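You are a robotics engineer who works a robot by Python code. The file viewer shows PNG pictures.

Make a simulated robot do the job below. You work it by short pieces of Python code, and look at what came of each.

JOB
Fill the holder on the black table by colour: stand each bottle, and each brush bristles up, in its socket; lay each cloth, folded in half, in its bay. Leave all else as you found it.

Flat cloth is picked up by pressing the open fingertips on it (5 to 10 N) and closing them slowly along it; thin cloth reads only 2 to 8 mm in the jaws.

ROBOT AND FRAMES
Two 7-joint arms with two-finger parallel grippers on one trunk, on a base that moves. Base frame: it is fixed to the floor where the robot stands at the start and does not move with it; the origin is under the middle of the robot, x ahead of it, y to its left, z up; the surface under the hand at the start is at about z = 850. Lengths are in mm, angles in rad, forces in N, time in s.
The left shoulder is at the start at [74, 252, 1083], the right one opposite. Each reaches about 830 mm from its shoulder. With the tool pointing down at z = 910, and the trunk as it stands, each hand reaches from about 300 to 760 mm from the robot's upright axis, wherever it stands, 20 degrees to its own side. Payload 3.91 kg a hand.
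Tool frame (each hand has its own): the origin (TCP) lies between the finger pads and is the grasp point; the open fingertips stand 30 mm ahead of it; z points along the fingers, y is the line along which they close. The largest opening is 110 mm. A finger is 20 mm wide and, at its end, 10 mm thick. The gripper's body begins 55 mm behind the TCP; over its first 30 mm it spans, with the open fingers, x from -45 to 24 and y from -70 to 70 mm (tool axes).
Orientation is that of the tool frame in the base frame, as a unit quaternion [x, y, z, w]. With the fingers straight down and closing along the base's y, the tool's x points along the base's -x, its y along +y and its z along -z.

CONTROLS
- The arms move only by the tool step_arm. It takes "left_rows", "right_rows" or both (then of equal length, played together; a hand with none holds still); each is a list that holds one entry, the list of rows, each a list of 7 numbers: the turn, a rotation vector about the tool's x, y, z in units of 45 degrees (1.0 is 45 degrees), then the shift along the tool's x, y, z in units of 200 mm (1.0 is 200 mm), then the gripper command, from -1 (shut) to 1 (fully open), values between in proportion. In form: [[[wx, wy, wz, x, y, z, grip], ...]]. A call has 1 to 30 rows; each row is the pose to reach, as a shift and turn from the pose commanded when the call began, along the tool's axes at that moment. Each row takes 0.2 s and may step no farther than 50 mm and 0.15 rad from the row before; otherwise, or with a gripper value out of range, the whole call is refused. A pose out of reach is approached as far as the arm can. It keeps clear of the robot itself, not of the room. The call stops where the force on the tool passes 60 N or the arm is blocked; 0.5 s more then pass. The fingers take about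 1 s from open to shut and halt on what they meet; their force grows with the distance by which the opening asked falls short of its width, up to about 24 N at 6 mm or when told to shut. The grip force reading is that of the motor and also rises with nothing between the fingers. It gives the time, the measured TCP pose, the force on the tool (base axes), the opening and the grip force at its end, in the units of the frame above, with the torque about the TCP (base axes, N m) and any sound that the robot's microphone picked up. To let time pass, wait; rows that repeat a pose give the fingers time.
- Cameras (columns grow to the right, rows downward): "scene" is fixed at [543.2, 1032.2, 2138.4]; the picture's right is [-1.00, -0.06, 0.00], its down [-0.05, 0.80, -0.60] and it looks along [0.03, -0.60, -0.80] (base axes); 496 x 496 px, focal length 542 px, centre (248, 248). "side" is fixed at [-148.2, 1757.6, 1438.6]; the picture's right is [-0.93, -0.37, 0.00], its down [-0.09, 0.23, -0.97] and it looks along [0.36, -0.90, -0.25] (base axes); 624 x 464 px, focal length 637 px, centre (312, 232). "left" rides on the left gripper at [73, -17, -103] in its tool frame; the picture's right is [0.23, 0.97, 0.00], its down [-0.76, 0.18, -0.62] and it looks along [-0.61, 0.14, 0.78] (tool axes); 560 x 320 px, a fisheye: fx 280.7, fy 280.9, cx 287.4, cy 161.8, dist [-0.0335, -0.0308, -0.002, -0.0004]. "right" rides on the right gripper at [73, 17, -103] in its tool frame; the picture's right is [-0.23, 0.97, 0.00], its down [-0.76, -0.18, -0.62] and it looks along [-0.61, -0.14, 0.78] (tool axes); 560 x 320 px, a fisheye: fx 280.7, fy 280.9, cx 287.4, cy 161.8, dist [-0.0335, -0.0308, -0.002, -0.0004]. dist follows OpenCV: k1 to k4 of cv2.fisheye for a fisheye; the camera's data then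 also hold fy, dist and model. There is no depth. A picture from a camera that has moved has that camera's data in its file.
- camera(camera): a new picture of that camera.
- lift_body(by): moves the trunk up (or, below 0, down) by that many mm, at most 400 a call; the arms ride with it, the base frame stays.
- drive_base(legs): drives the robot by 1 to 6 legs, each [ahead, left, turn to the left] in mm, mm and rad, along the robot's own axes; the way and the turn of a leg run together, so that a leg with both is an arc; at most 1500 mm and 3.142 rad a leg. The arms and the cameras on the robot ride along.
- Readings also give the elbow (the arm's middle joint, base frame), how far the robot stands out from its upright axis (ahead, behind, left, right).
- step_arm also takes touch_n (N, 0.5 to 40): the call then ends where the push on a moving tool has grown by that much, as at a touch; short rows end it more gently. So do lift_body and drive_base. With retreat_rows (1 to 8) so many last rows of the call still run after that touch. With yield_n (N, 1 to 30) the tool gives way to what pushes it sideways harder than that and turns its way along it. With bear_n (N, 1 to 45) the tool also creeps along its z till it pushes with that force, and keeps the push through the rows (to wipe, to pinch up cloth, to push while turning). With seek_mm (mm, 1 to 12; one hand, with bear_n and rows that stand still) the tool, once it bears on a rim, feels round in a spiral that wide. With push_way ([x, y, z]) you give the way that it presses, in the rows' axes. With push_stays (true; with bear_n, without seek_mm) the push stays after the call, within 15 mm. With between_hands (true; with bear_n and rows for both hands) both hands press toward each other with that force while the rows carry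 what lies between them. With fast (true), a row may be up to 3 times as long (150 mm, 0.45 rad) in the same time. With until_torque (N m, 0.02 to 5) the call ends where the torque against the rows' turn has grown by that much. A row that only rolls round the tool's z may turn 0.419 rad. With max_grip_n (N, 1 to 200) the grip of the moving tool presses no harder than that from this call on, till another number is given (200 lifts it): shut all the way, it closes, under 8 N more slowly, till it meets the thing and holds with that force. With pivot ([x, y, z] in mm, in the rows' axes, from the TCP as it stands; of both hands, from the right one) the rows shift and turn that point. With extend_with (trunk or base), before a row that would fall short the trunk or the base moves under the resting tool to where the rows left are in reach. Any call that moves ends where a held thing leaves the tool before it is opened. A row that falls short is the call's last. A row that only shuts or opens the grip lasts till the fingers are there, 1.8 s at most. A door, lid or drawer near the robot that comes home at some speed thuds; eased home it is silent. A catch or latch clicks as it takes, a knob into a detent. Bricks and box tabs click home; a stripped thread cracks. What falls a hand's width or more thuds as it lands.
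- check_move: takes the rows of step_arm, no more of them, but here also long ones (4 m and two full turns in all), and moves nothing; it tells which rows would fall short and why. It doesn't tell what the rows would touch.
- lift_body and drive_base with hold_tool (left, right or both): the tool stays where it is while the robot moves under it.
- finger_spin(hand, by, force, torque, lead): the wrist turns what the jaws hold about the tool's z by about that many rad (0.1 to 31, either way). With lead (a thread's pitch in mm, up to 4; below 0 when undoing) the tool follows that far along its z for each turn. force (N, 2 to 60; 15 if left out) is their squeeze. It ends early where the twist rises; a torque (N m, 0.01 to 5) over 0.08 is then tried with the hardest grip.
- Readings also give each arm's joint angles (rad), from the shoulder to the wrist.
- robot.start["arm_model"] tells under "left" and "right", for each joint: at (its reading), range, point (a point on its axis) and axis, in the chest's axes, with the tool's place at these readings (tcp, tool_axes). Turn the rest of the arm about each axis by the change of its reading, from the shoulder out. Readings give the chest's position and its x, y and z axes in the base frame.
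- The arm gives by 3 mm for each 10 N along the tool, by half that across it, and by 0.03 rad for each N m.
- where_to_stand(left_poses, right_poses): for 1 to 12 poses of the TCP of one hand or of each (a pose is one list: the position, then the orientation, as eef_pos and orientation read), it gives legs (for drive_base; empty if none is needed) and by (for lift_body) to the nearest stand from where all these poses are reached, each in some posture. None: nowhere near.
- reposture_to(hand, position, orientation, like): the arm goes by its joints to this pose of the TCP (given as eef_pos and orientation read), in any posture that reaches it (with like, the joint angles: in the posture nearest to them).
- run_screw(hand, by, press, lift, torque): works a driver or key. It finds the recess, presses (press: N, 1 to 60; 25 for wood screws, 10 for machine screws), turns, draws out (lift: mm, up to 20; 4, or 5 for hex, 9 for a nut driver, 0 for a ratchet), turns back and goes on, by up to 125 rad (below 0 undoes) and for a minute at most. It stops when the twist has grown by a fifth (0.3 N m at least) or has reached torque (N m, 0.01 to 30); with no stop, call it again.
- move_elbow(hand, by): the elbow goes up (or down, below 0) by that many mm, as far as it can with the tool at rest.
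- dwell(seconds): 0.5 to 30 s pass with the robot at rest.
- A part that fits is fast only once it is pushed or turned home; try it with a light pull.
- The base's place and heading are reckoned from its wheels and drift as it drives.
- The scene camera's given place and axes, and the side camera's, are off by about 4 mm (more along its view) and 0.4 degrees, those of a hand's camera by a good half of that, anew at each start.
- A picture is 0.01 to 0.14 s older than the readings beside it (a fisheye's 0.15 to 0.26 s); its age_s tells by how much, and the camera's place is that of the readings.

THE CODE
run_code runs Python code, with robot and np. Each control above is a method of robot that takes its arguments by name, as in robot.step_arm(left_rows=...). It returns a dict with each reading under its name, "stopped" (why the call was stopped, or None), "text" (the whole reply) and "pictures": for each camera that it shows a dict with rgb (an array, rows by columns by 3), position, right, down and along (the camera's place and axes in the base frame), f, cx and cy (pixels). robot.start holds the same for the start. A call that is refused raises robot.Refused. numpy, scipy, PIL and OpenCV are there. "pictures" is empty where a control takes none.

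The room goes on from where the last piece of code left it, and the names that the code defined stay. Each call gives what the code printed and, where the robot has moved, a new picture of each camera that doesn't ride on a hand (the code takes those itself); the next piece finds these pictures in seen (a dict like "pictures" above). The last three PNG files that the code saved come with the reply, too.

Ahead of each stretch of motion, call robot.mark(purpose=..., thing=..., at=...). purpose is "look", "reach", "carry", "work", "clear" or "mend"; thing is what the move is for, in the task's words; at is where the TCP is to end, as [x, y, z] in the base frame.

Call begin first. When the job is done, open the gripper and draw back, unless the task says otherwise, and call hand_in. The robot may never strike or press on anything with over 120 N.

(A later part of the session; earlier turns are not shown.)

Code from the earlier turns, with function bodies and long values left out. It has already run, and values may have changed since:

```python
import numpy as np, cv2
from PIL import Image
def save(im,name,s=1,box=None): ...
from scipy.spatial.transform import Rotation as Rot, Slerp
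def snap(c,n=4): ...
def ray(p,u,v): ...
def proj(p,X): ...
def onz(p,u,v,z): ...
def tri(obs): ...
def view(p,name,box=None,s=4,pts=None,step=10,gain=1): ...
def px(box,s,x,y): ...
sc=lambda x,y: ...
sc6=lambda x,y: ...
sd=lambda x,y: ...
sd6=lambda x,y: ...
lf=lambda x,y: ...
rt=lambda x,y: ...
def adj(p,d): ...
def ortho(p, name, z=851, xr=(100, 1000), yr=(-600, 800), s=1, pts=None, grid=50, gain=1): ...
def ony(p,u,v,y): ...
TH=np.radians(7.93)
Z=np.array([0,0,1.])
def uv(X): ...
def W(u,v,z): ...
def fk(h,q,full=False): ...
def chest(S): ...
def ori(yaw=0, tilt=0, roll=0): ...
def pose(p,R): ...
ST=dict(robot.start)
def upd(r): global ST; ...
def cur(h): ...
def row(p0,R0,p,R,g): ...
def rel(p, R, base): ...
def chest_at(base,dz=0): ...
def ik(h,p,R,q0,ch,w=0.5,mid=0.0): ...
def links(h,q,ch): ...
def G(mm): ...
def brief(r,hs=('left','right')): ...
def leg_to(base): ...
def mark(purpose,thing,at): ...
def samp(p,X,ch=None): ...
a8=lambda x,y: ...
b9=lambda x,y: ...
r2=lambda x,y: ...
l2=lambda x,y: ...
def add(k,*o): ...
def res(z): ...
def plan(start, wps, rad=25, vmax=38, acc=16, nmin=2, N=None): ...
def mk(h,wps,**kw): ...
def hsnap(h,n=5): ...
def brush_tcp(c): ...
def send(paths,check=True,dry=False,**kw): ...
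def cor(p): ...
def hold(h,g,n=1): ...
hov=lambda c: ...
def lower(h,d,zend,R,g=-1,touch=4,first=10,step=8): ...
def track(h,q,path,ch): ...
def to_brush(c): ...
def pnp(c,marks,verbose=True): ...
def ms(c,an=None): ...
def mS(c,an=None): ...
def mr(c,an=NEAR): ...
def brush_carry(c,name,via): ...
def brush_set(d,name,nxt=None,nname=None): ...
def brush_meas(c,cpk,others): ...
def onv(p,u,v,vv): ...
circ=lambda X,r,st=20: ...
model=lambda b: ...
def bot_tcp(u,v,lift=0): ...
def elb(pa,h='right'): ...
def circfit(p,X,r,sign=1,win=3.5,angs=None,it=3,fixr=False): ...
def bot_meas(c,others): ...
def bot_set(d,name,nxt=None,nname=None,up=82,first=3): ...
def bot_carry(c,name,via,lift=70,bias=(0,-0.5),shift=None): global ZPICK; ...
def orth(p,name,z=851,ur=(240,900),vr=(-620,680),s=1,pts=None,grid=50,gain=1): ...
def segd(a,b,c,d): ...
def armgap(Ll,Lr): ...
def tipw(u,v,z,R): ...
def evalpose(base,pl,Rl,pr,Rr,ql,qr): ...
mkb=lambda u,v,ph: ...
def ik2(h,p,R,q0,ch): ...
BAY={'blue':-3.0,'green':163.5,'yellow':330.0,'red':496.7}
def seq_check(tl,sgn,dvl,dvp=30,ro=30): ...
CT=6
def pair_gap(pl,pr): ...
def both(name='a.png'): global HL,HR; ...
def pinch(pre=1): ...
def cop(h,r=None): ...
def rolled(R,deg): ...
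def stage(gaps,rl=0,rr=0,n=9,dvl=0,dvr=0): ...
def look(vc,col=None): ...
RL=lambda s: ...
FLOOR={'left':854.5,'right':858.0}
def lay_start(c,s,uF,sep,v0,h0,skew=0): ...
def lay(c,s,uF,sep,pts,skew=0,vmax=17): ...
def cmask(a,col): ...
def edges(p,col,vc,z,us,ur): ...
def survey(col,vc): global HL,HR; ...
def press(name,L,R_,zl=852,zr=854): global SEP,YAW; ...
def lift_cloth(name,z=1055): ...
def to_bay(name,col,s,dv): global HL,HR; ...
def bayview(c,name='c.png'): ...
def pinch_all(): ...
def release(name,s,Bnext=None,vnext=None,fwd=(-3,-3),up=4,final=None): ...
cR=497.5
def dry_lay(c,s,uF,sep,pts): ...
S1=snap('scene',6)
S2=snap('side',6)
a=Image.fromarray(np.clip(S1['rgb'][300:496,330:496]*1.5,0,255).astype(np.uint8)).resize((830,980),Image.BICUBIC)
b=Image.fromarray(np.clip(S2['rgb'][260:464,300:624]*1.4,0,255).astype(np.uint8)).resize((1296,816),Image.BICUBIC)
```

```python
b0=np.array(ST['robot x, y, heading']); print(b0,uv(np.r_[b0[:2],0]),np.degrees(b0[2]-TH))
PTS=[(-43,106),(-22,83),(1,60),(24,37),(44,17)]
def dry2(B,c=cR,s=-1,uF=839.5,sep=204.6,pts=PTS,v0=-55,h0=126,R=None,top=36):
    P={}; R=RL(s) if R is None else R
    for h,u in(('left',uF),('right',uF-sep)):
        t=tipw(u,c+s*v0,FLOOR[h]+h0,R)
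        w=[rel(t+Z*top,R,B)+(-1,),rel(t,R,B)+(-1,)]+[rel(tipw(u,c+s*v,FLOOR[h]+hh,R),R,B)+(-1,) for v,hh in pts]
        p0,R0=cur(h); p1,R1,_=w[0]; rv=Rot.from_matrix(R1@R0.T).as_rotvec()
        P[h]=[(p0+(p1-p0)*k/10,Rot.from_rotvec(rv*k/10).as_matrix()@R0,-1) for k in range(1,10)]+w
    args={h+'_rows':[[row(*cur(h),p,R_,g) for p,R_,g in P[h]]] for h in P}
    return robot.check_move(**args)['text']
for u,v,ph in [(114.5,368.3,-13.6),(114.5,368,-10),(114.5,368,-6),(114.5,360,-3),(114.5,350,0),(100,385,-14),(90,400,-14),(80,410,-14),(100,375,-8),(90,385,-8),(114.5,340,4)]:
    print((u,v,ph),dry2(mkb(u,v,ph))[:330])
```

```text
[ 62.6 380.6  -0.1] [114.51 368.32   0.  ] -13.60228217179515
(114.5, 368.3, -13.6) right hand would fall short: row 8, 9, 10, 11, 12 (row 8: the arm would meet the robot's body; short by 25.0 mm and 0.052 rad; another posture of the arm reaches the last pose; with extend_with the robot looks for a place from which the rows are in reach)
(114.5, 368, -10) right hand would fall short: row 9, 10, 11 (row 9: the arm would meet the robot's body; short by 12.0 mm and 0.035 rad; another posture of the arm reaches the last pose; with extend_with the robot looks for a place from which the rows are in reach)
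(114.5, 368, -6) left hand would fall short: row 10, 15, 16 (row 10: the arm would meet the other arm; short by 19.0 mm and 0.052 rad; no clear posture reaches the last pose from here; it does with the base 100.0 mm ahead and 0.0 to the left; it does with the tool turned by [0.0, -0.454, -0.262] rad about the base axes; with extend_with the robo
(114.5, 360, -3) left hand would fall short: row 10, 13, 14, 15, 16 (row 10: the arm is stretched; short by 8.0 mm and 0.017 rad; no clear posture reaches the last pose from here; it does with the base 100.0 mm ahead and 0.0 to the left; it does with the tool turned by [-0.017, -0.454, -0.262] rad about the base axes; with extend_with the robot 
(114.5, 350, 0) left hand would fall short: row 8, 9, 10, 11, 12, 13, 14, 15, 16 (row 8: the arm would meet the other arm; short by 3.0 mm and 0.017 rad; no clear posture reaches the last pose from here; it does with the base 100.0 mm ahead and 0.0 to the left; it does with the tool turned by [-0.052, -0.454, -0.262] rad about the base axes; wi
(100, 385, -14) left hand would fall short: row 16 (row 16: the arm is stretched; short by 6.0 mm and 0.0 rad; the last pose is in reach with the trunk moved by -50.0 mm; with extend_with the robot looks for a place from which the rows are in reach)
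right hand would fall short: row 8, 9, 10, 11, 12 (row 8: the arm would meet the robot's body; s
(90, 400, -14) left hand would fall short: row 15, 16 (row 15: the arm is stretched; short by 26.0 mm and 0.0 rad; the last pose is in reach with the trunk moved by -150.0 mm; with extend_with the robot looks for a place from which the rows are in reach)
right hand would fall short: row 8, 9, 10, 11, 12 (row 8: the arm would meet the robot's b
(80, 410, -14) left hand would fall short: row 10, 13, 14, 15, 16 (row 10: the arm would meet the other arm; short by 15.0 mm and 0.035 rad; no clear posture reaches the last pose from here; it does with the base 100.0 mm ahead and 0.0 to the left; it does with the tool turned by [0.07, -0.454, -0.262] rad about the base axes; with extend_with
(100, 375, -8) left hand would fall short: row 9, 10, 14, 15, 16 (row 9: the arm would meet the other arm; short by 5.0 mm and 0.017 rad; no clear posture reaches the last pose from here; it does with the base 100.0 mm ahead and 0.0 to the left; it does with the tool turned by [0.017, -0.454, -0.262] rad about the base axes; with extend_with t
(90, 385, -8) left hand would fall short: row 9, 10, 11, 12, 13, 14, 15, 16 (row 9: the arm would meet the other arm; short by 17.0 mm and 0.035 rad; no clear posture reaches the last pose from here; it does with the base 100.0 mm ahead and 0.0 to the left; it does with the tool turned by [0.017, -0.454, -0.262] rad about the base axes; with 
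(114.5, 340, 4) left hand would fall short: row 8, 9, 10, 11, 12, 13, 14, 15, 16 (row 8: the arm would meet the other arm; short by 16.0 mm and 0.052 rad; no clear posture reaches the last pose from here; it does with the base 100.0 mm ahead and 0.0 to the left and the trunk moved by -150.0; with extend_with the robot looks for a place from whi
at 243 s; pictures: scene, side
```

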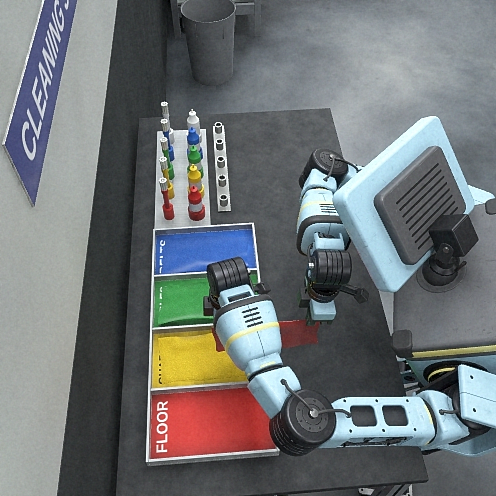

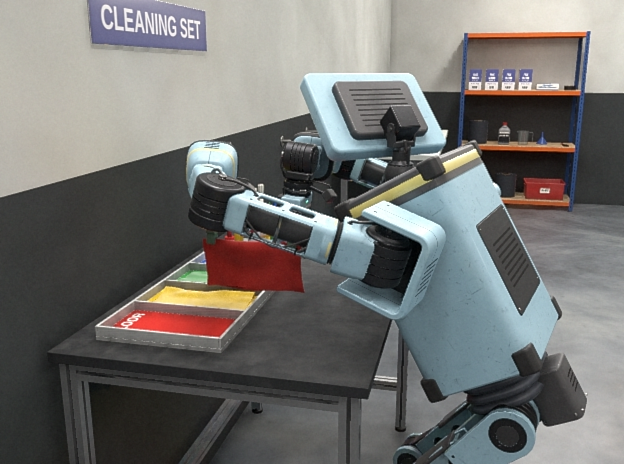

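```python
def legrel(u,v,ph):
    d=np.array([267-u,602-v]); a=np.radians(ph); return np.array([d[0]*np.cos(a)+d[1]*np.sin(a),-d[0]*np.sin(a)+d[1]*np.cos(a)])
print('now',legrel(114.5,368.3,-13.6))
import re
def short(t):
    return ' | '.join(re.sub(r'; (another|no clear|the last|it does|with ext).*','',l)[:130] for l in t.split('\n'))
def vfor(u,ph,L=263):
    a=np.radians(ph); return 602-(L+(267-u)*np.sin(a))/np.cos(a)
for u in (114.5,130,144):
    for ph in (-13.6,-10,-7,-4):
        v=vfor(u,ph); print((u,round(v),ph),short(dry2(mkb(u,v,ph))))
print()
B0=b0
for t,ro in ((6,36),(6,42),(6,22),(0,30),(0,36),(12,30)):
    print(t,ro,short(dry2(B0,R=ori(0,t,ro))))
print(short(dry2(mkb(144,409,-14))))
```

```text
now [ 93.27 263.01]
(114.5, 368, -13.6) right hand would fall short: row 8, 9, 10, 11, 12 (row 8: the arm would meet the robot's body; short by 25.0 mm and 0.052 rad
(114.5, 362, -10) right hand would fall short: row 9, 10, 11, 12 (row 9: the arm would meet the robot's body; short by 20.0 mm and 0.052 rad
(114.5, 356, -7) left hand would fall short: row 16 (row 16: the arm is stretched; short by 27.0 mm and 0.0 rad | right hand would fall short: row 10 (row 10: the arm would meet the robot's body; short by 17.0 mm and 0.035 rad
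(114.5, 349, -4) left hand would fall short: row 9, 10, 14, 15, 16 (row 9: the arm would meet the other arm; short by 7.0 mm and 0.017 rad | right hand would fall short: row 10 (row 10: the arm would meet the other arm; short by 12.0 mm and 0.035 rad
(130, 365, -13.6) right hand would fall short: row 8, 9, 10, 11, 12 (row 8: the arm would meet the robot's body; short by 23.0 mm and 0.052 rad
(130, 359, -10) right hand would fall short: row 9, 10, 11 (row 9: the arm would meet the robot's body; short by 16.0 mm and 0.035 rad
(130, 354, -7) right hand would fall short: row 10 (row 10: the arm would meet the robot's body; short by 8.0 mm and 0.017 rad
(130, 348, -4) left hand would fall short: row 16 (row 16: the arm is stretched; short by 15.0 mm and 0.0 rad
(144, 361, -13.6) right hand would fall short: row 8, 9, 10, 11, 12 (row 8: the arm would meet the robot's body; short by 19.0 mm and 0.035 rad
(144, 357, -10) right hand would fall short: row 9, 10, 11 (row 9: the arm would meet the robot's body; short by 11.0 mm and 0.035 rad
(144, 352, -7) every row is in reach
(144, 347, -4) every row is in reach

6 36 right hand would fall short: row 9, 10, 11, 12 (row 9: the arm would meet the robot's body; short by 20.0 mm and 0.052 rad
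6 42 left hand would fall short: row 16 (row 16: the arm is stretched; short by 4.0 mm and 0.0 rad | right hand would fall short: row 10 (row 10: the arm would meet the robot's body; short by 12.0 mm and 0.035 rad
6 22 right hand would fall short: row 6, 7, 8, 9, 10, 11, 12, 13, 14 (row 6: the arm would meet the robot's body; short by 8.0 mm and 0
0 30 left hand would fall short: row 16 (row 16: the arm is stretched; short by 16.0 mm and 0.0 rad | right hand would fall short: row 7, 8, 9, 10, 11, 12, 13 (row 7: the arm would meet the robot's body; short by 11.0 mm and 0.017 r
0 36 left hand would fall short: row 15, 16 (row 15: the arm is stretched; short by 15.0 mm and 0.0 rad | right hand would fall short: row 8, 9, 10, 11, 12 (row 8: the arm would meet the robot's body; short by 11.0 mm and 0.035 rad
12 30 right hand would fall short: row 8, 9, 10, 11, 12 (row 8: the arm would meet the robot's body; short by 15.0 mm and 0.035 rad
every row is in reach
at 247 s; pictures: scene, side
```

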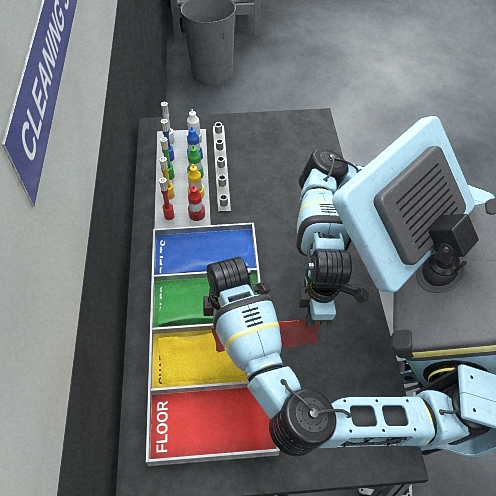

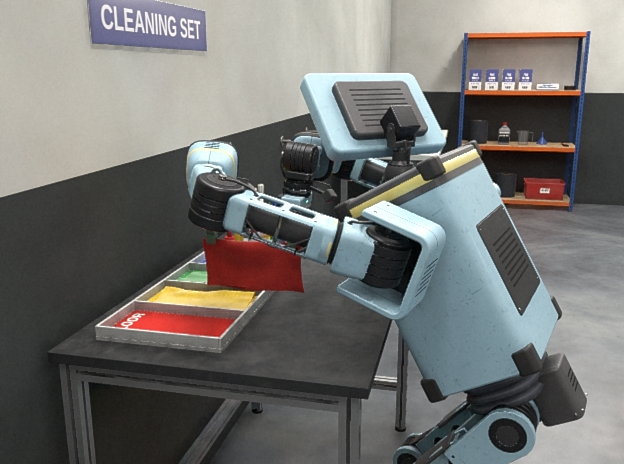

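```python
for u,v,ph in [(144,345,-5.5),(144,340,-5),(146,342,-5.5),(144,335,-4),(148,338,-4.5)]:
    print((u,v,ph),legrel(u,v,ph).round(),short(dry2(mkb(u,v,ph))))
r=robot.camera(camera='scene'); print([k for k in r if k!='pictures'])
for k in ('left_finger_gap','right_finger_gap','left_grip_force','right_grip_force'): print(k,r.get(k),ST.get(k))
p=robot.start['pictures']
a=Image.fromarray(p['scene']['rgb']).resize((992,992),Image.BICUBIC); a.save('a.png')
both('b.png')
```

```text
(144, 345, -5.5) [ 98. 268.] every row is in reach
(144, 340, -5) [100. 272.] every row is in reach
(146, 342, -5.5) [ 96. 270.] every row is in reach
(144, 335, -4) [104. 275.] every row is in reach
(148, 338, -4.5) [ 98. 273.] every row is in reach
['stopped', 'text', 'taken']
left_finger_gap None 2.3
right_finger_gap None 2.3
left_grip_force None 23.9
right_grip_force None 23.6
at 251 s; pictures: scene, side, a.png, b.png
```

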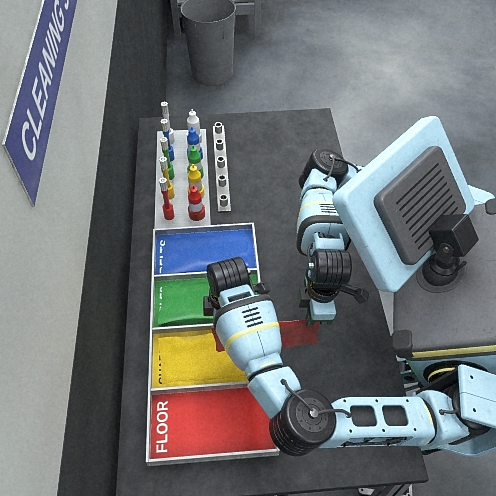

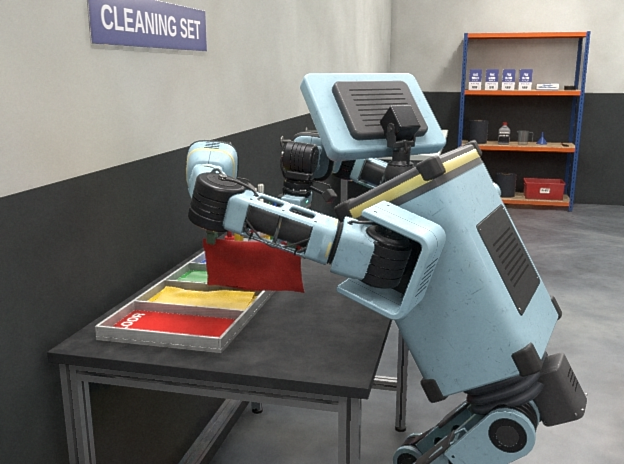

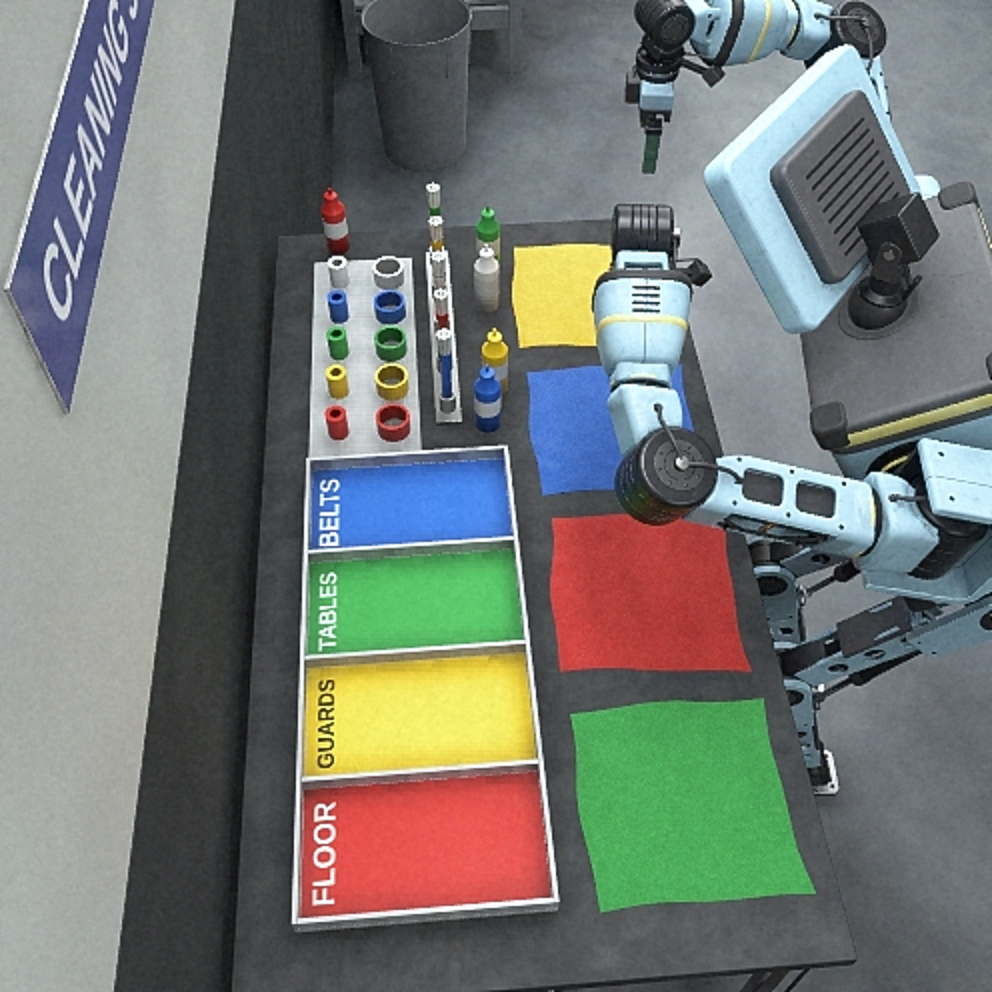

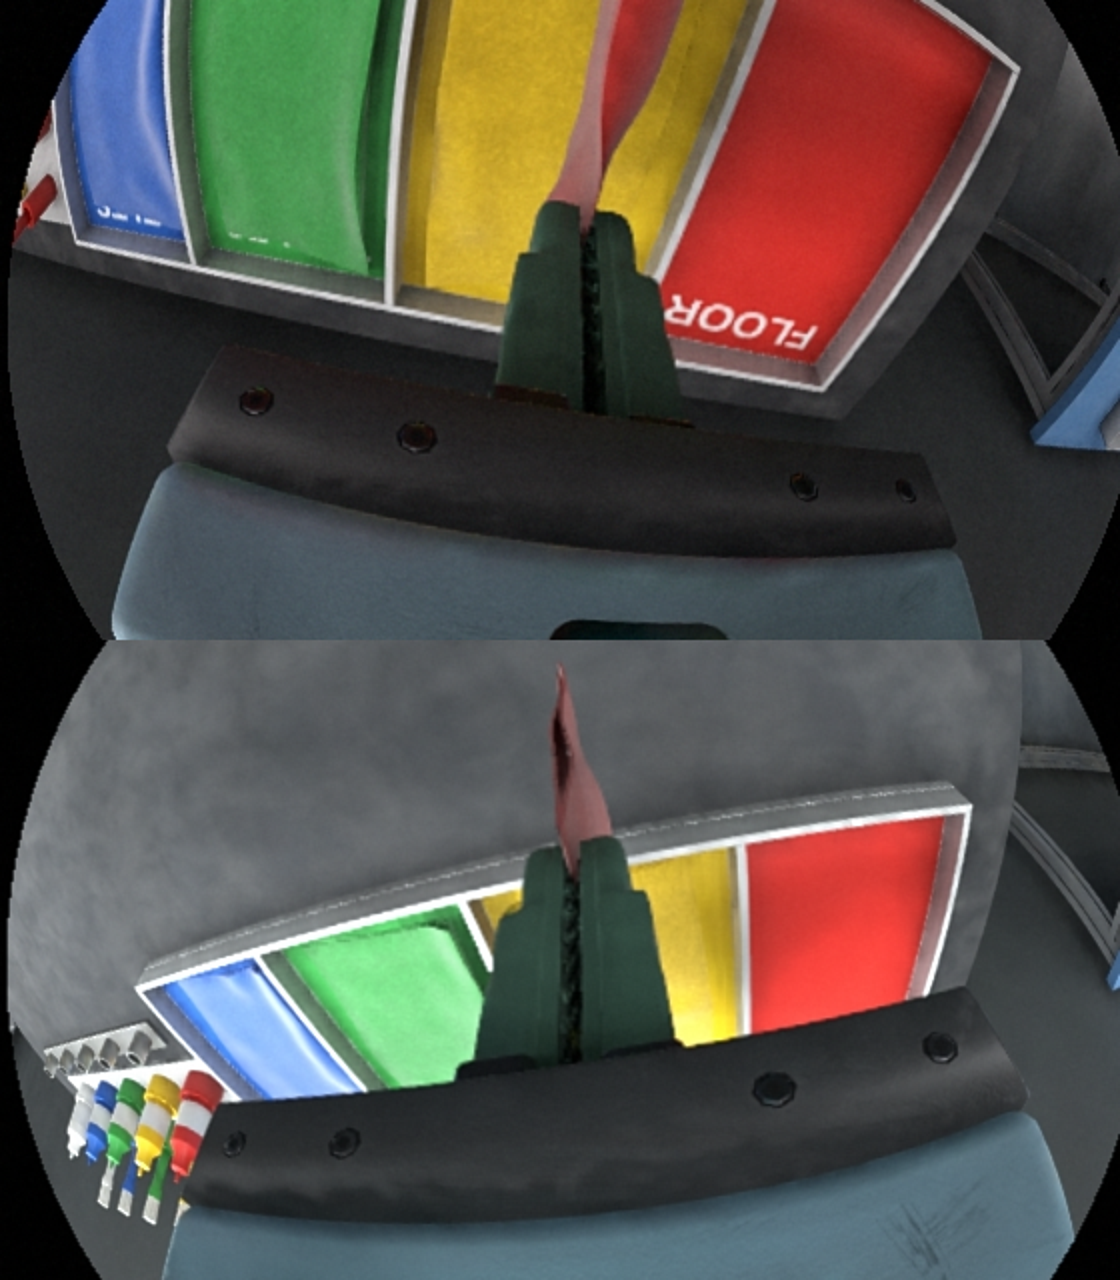

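```python
Bl=mkb(144,340,-5)
mark('carry','red cloth',tipw(635,cR-44,875,RL(-1)))
r=upd(robot.drive_base(legs=[leg_to(Bl)])); brief(r); print(r['robot x, y, heading'],Bl)
HL,HR=hsnap('left'),cor(hsnap('right')); c=BAY['red']
orth(HL,'a.png',z=878,ur=(740,900),vr=(c-200,c+130),s=4,gain=1.4); orth(HR,'t.png',z=883,ur=(560,700),vr=(c-200,c+130),s=4)
im=np.vstack([np.array(Image.open('a.png')),np.array(Image.open('t.png'))]); Image.fromarray(im).save('a.png')
import os; os.remove('t.png')
print(short(dry2(np.array(ST['robot x, y, heading']))))
```

```text
t 252.9 stopped: None
  left uvz [ 721.9  397.  1048.9] F [-0.3, -0.2, 0.0] gap 2.3 gf 24.6 q [ 2.4   0.39 -1.6   1.43 -1.4   1.67 -1.86]
  right uvz [ 518.7  364.3 1051.3] F [-0.1, -0.5, 0.1] gap 2.3 gf 23.8 q [ 2.39  0.08 -1.39  1.83  1.8  -1.69  1.53]
[94.6, 360.9, 0.045] [ 95.72 356.62   0.05]
every row is in reach
at 255 s; pictures: scene, side, a.png
```

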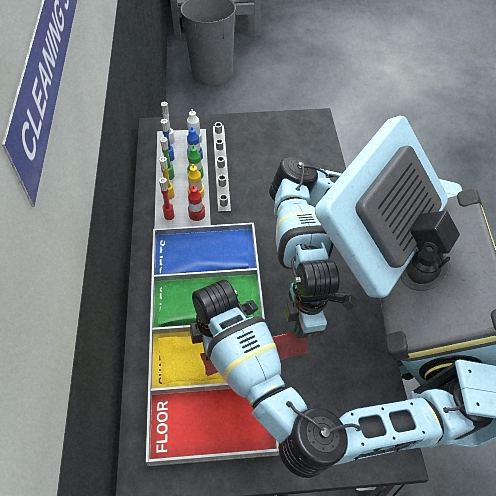

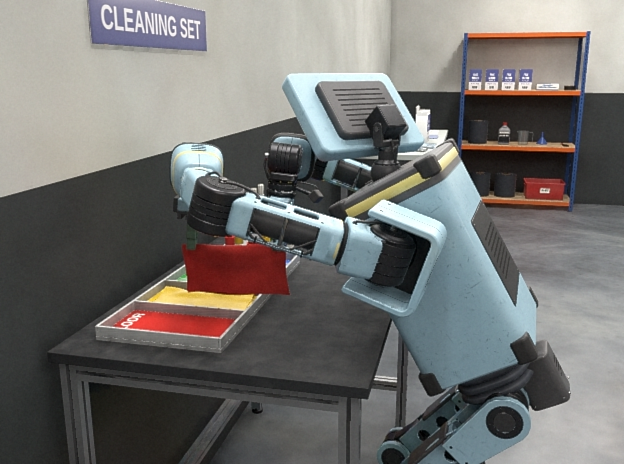

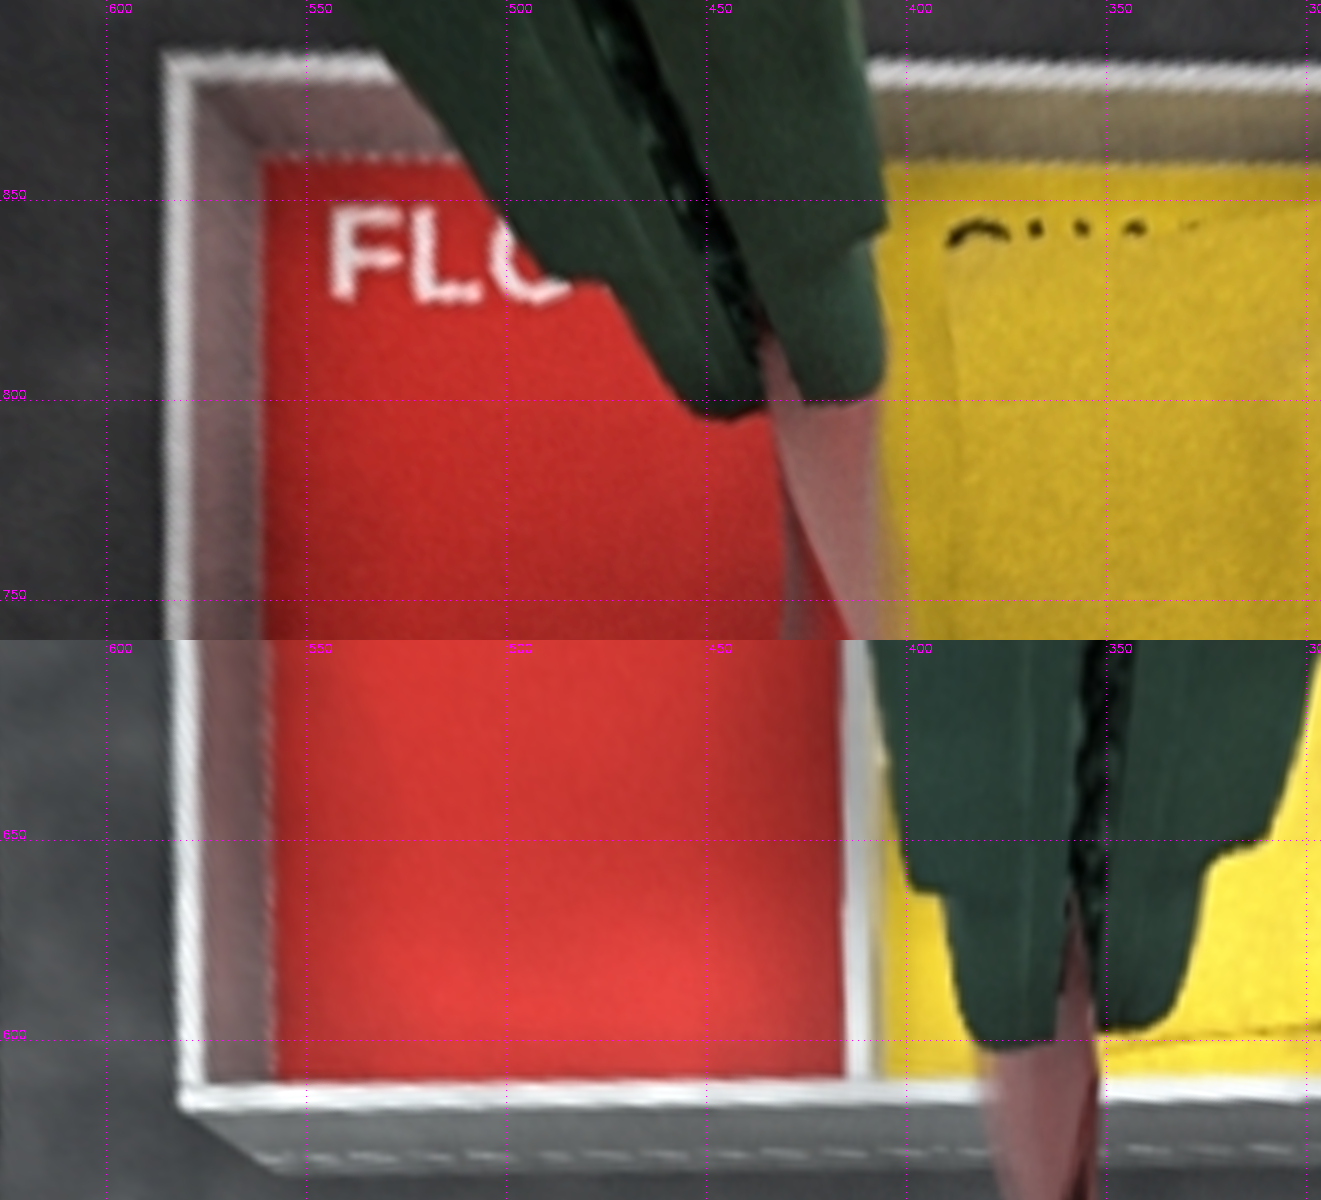

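```python
cR=497.0
mark('carry','red cloth',tipw(635,cR+55,984,RL(-1)))
r=lay_start(cR,-1,839.0,204.6,-55,126)
both('a.png')
Sd=snap('side',3); Image.fromarray(Sd['rgb'][170:370,70:330]).resize((1040,800),Image.BICUBIC).save('b.png')
```

```text
gap 97 elbow z 1171 1119 end [ 2.36  0.27 -1.89  0.92 -1.7   1.78 -2.52] [ 2.16 -0.21 -1.39  1.23  1.58 -1.22  1.38]
t 257.8 stopped: None
  left uvz [ 835.6  537.2 1006.1] F [-0.3, 0.1, -0.1] gap 2.3 gf 23.6 q [ 2.35  0.28 -1.87  0.93 -1.72  1.78 -2.51]
  right uvz [ 630.7  537.4 1009.7] F [0.3, 0.0, 0.4] gap 2.3 gf 23.9 q [ 2.15 -0.22 -1.38  1.23  1.56 -1.23  1.39]
at 259 s; pictures: scene, side, a.png, b.png
```

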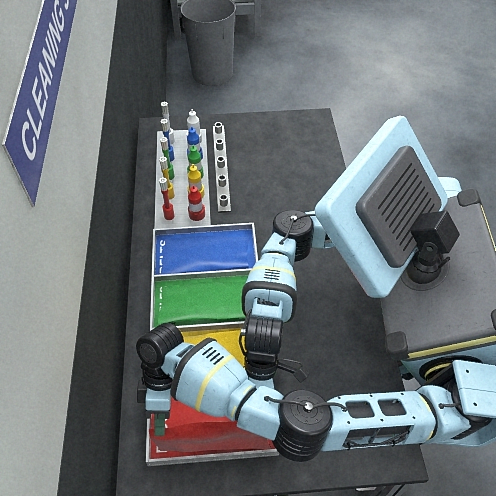

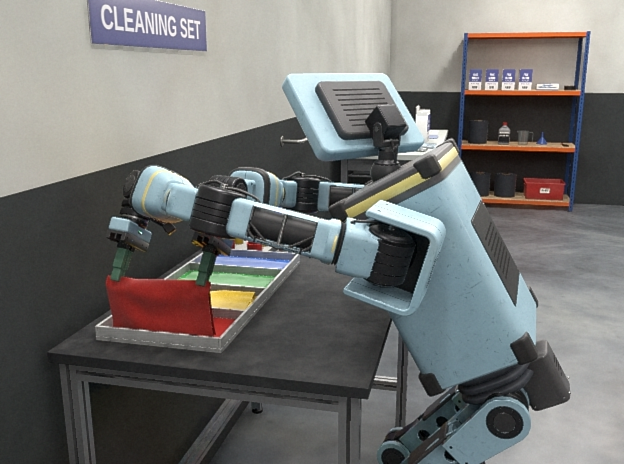

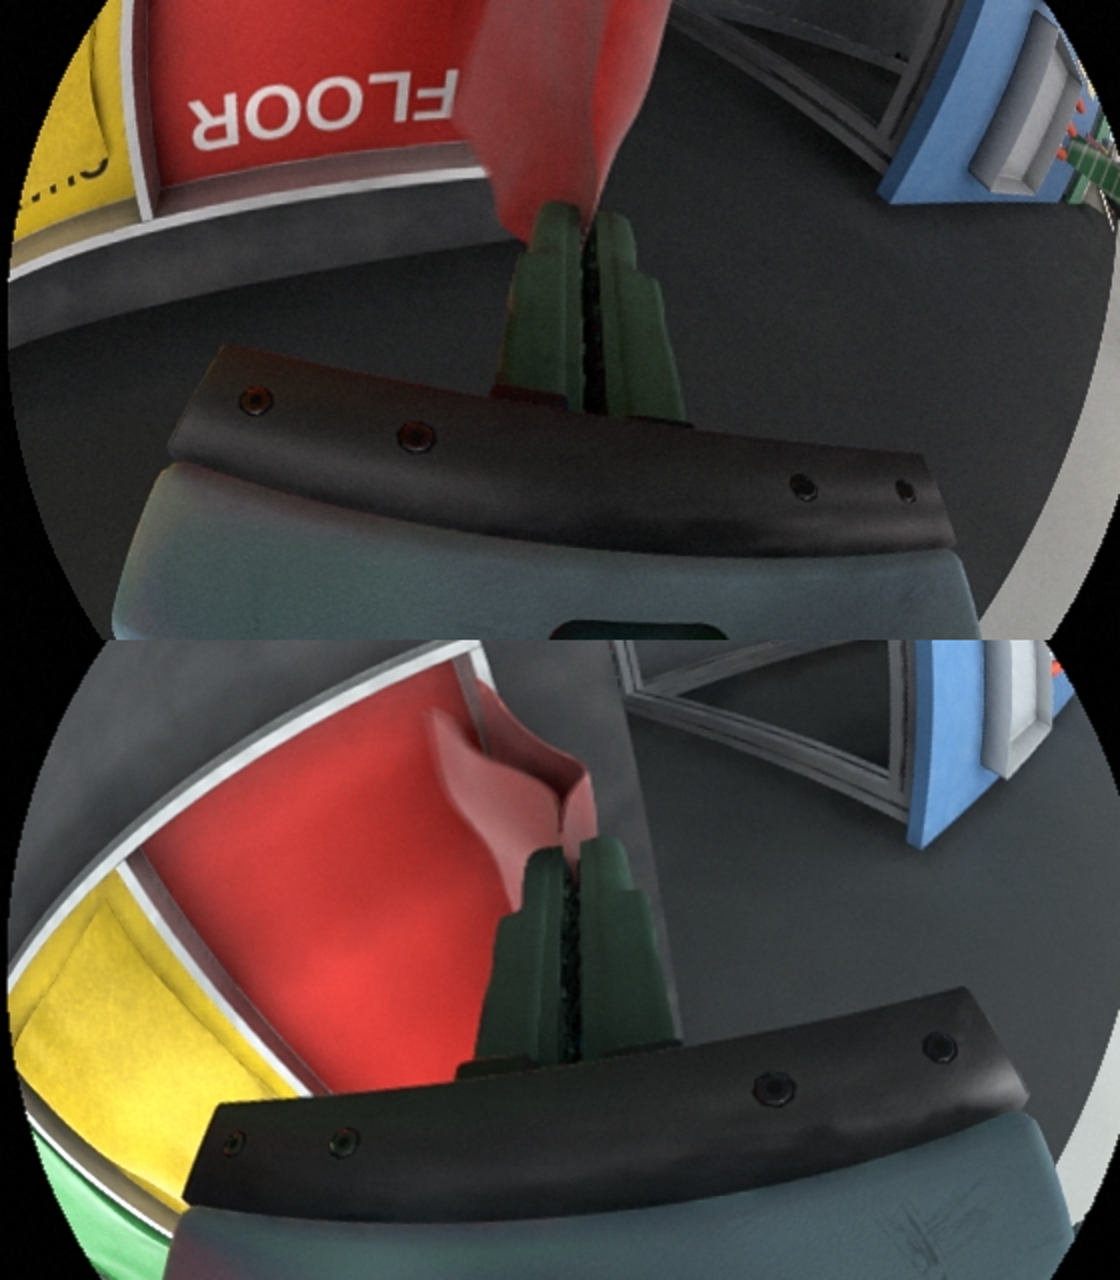

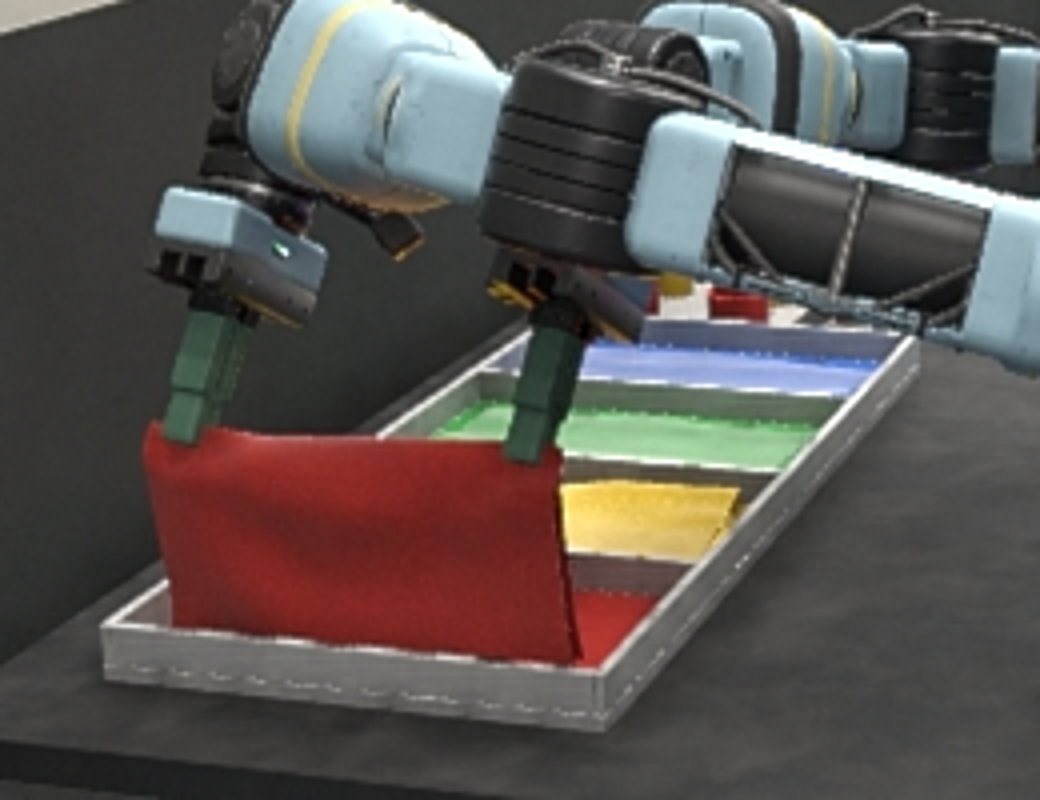

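```python
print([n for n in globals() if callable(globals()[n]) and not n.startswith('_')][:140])
im=np.array(Image.fromarray(HR['rgb'][0:140,180:330]).resize((1050,980),Image.BICUBIC)); 
for v in (560,570,577,583):
  for z in (860,883):
    pts=np.array([W(u,v,z) for u in range(590,700,4)]); q=proj(HR,pts)
    if (v in(577,583) and z==883) or (v==577 and z==860):
        for x,y in q: cv2.circle(im,(int((x-180+.5)*7),int((y+.5)*7)),2,(0,255,0),-1)
Image.fromarray(im).save('a.png')
print(uv(HR['position']))
```

```text
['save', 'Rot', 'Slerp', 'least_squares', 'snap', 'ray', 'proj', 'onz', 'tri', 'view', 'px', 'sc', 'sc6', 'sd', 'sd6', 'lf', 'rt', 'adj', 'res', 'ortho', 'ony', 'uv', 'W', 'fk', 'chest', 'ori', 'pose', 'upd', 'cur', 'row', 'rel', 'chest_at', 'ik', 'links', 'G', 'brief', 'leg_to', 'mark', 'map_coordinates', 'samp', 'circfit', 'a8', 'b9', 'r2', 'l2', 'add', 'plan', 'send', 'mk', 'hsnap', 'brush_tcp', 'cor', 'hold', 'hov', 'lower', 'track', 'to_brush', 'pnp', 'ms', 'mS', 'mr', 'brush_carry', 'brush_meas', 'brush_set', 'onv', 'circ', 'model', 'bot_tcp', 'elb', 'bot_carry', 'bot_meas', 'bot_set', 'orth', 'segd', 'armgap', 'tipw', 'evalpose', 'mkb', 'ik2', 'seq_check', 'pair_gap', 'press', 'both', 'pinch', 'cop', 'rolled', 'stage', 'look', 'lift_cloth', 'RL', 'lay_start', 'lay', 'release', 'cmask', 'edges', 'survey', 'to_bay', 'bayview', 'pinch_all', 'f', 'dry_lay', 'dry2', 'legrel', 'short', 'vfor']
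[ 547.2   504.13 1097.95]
at 259 s; pictures: a.png
```

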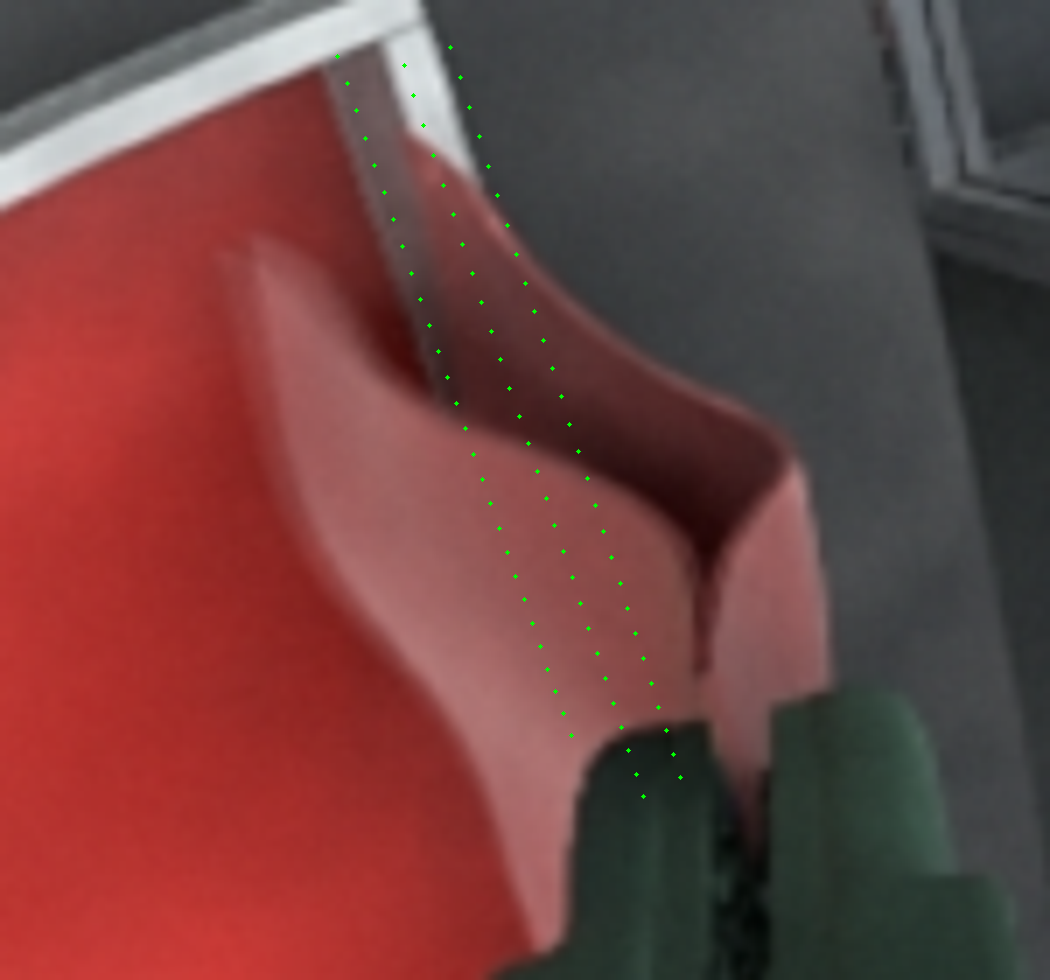

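```python
mark('work','red cloth',tipw(635,cR-44,875,RL(-1)))
r=lay(cR,-1,839.0,204.6,[(-47,121),(-41,104),(-22,83),(1,60),(24,37),(44,17)])
both('a.png'); bayview(cR)
Sd=snap('side',3); Image.fromarray(Sd['rgb'][170:370,70:330]).resize((1040,800),Image.BICUBIC).save('b.png')
```

```text
gap 101 elbow z 1099 1052 end [ 2.14 -0.03 -1.9   0.62 -1.74  1.68 -2.46] [ 1.96  0.11 -1.5   1.58  1.43 -1.09  1.4 ]
t 261.8 stopped: None
  left uvz [834.8 438.4 897.7] F [-0.3, -0.1, 0.1] gap 2.3 gf 23.9 q [ 2.14 -0.02 -1.89  0.64 -1.74  1.68 -2.45]
  right uvz [631.5 438.8 901. ] F [0.4, -0.2, 0.5] gap 2.3 gf 23.8 q [ 1.97  0.1  -1.51  1.57  1.45 -1.08  1.4 ]
at 262 s; pictures: scene, side, a.png, c.png, b.png
```

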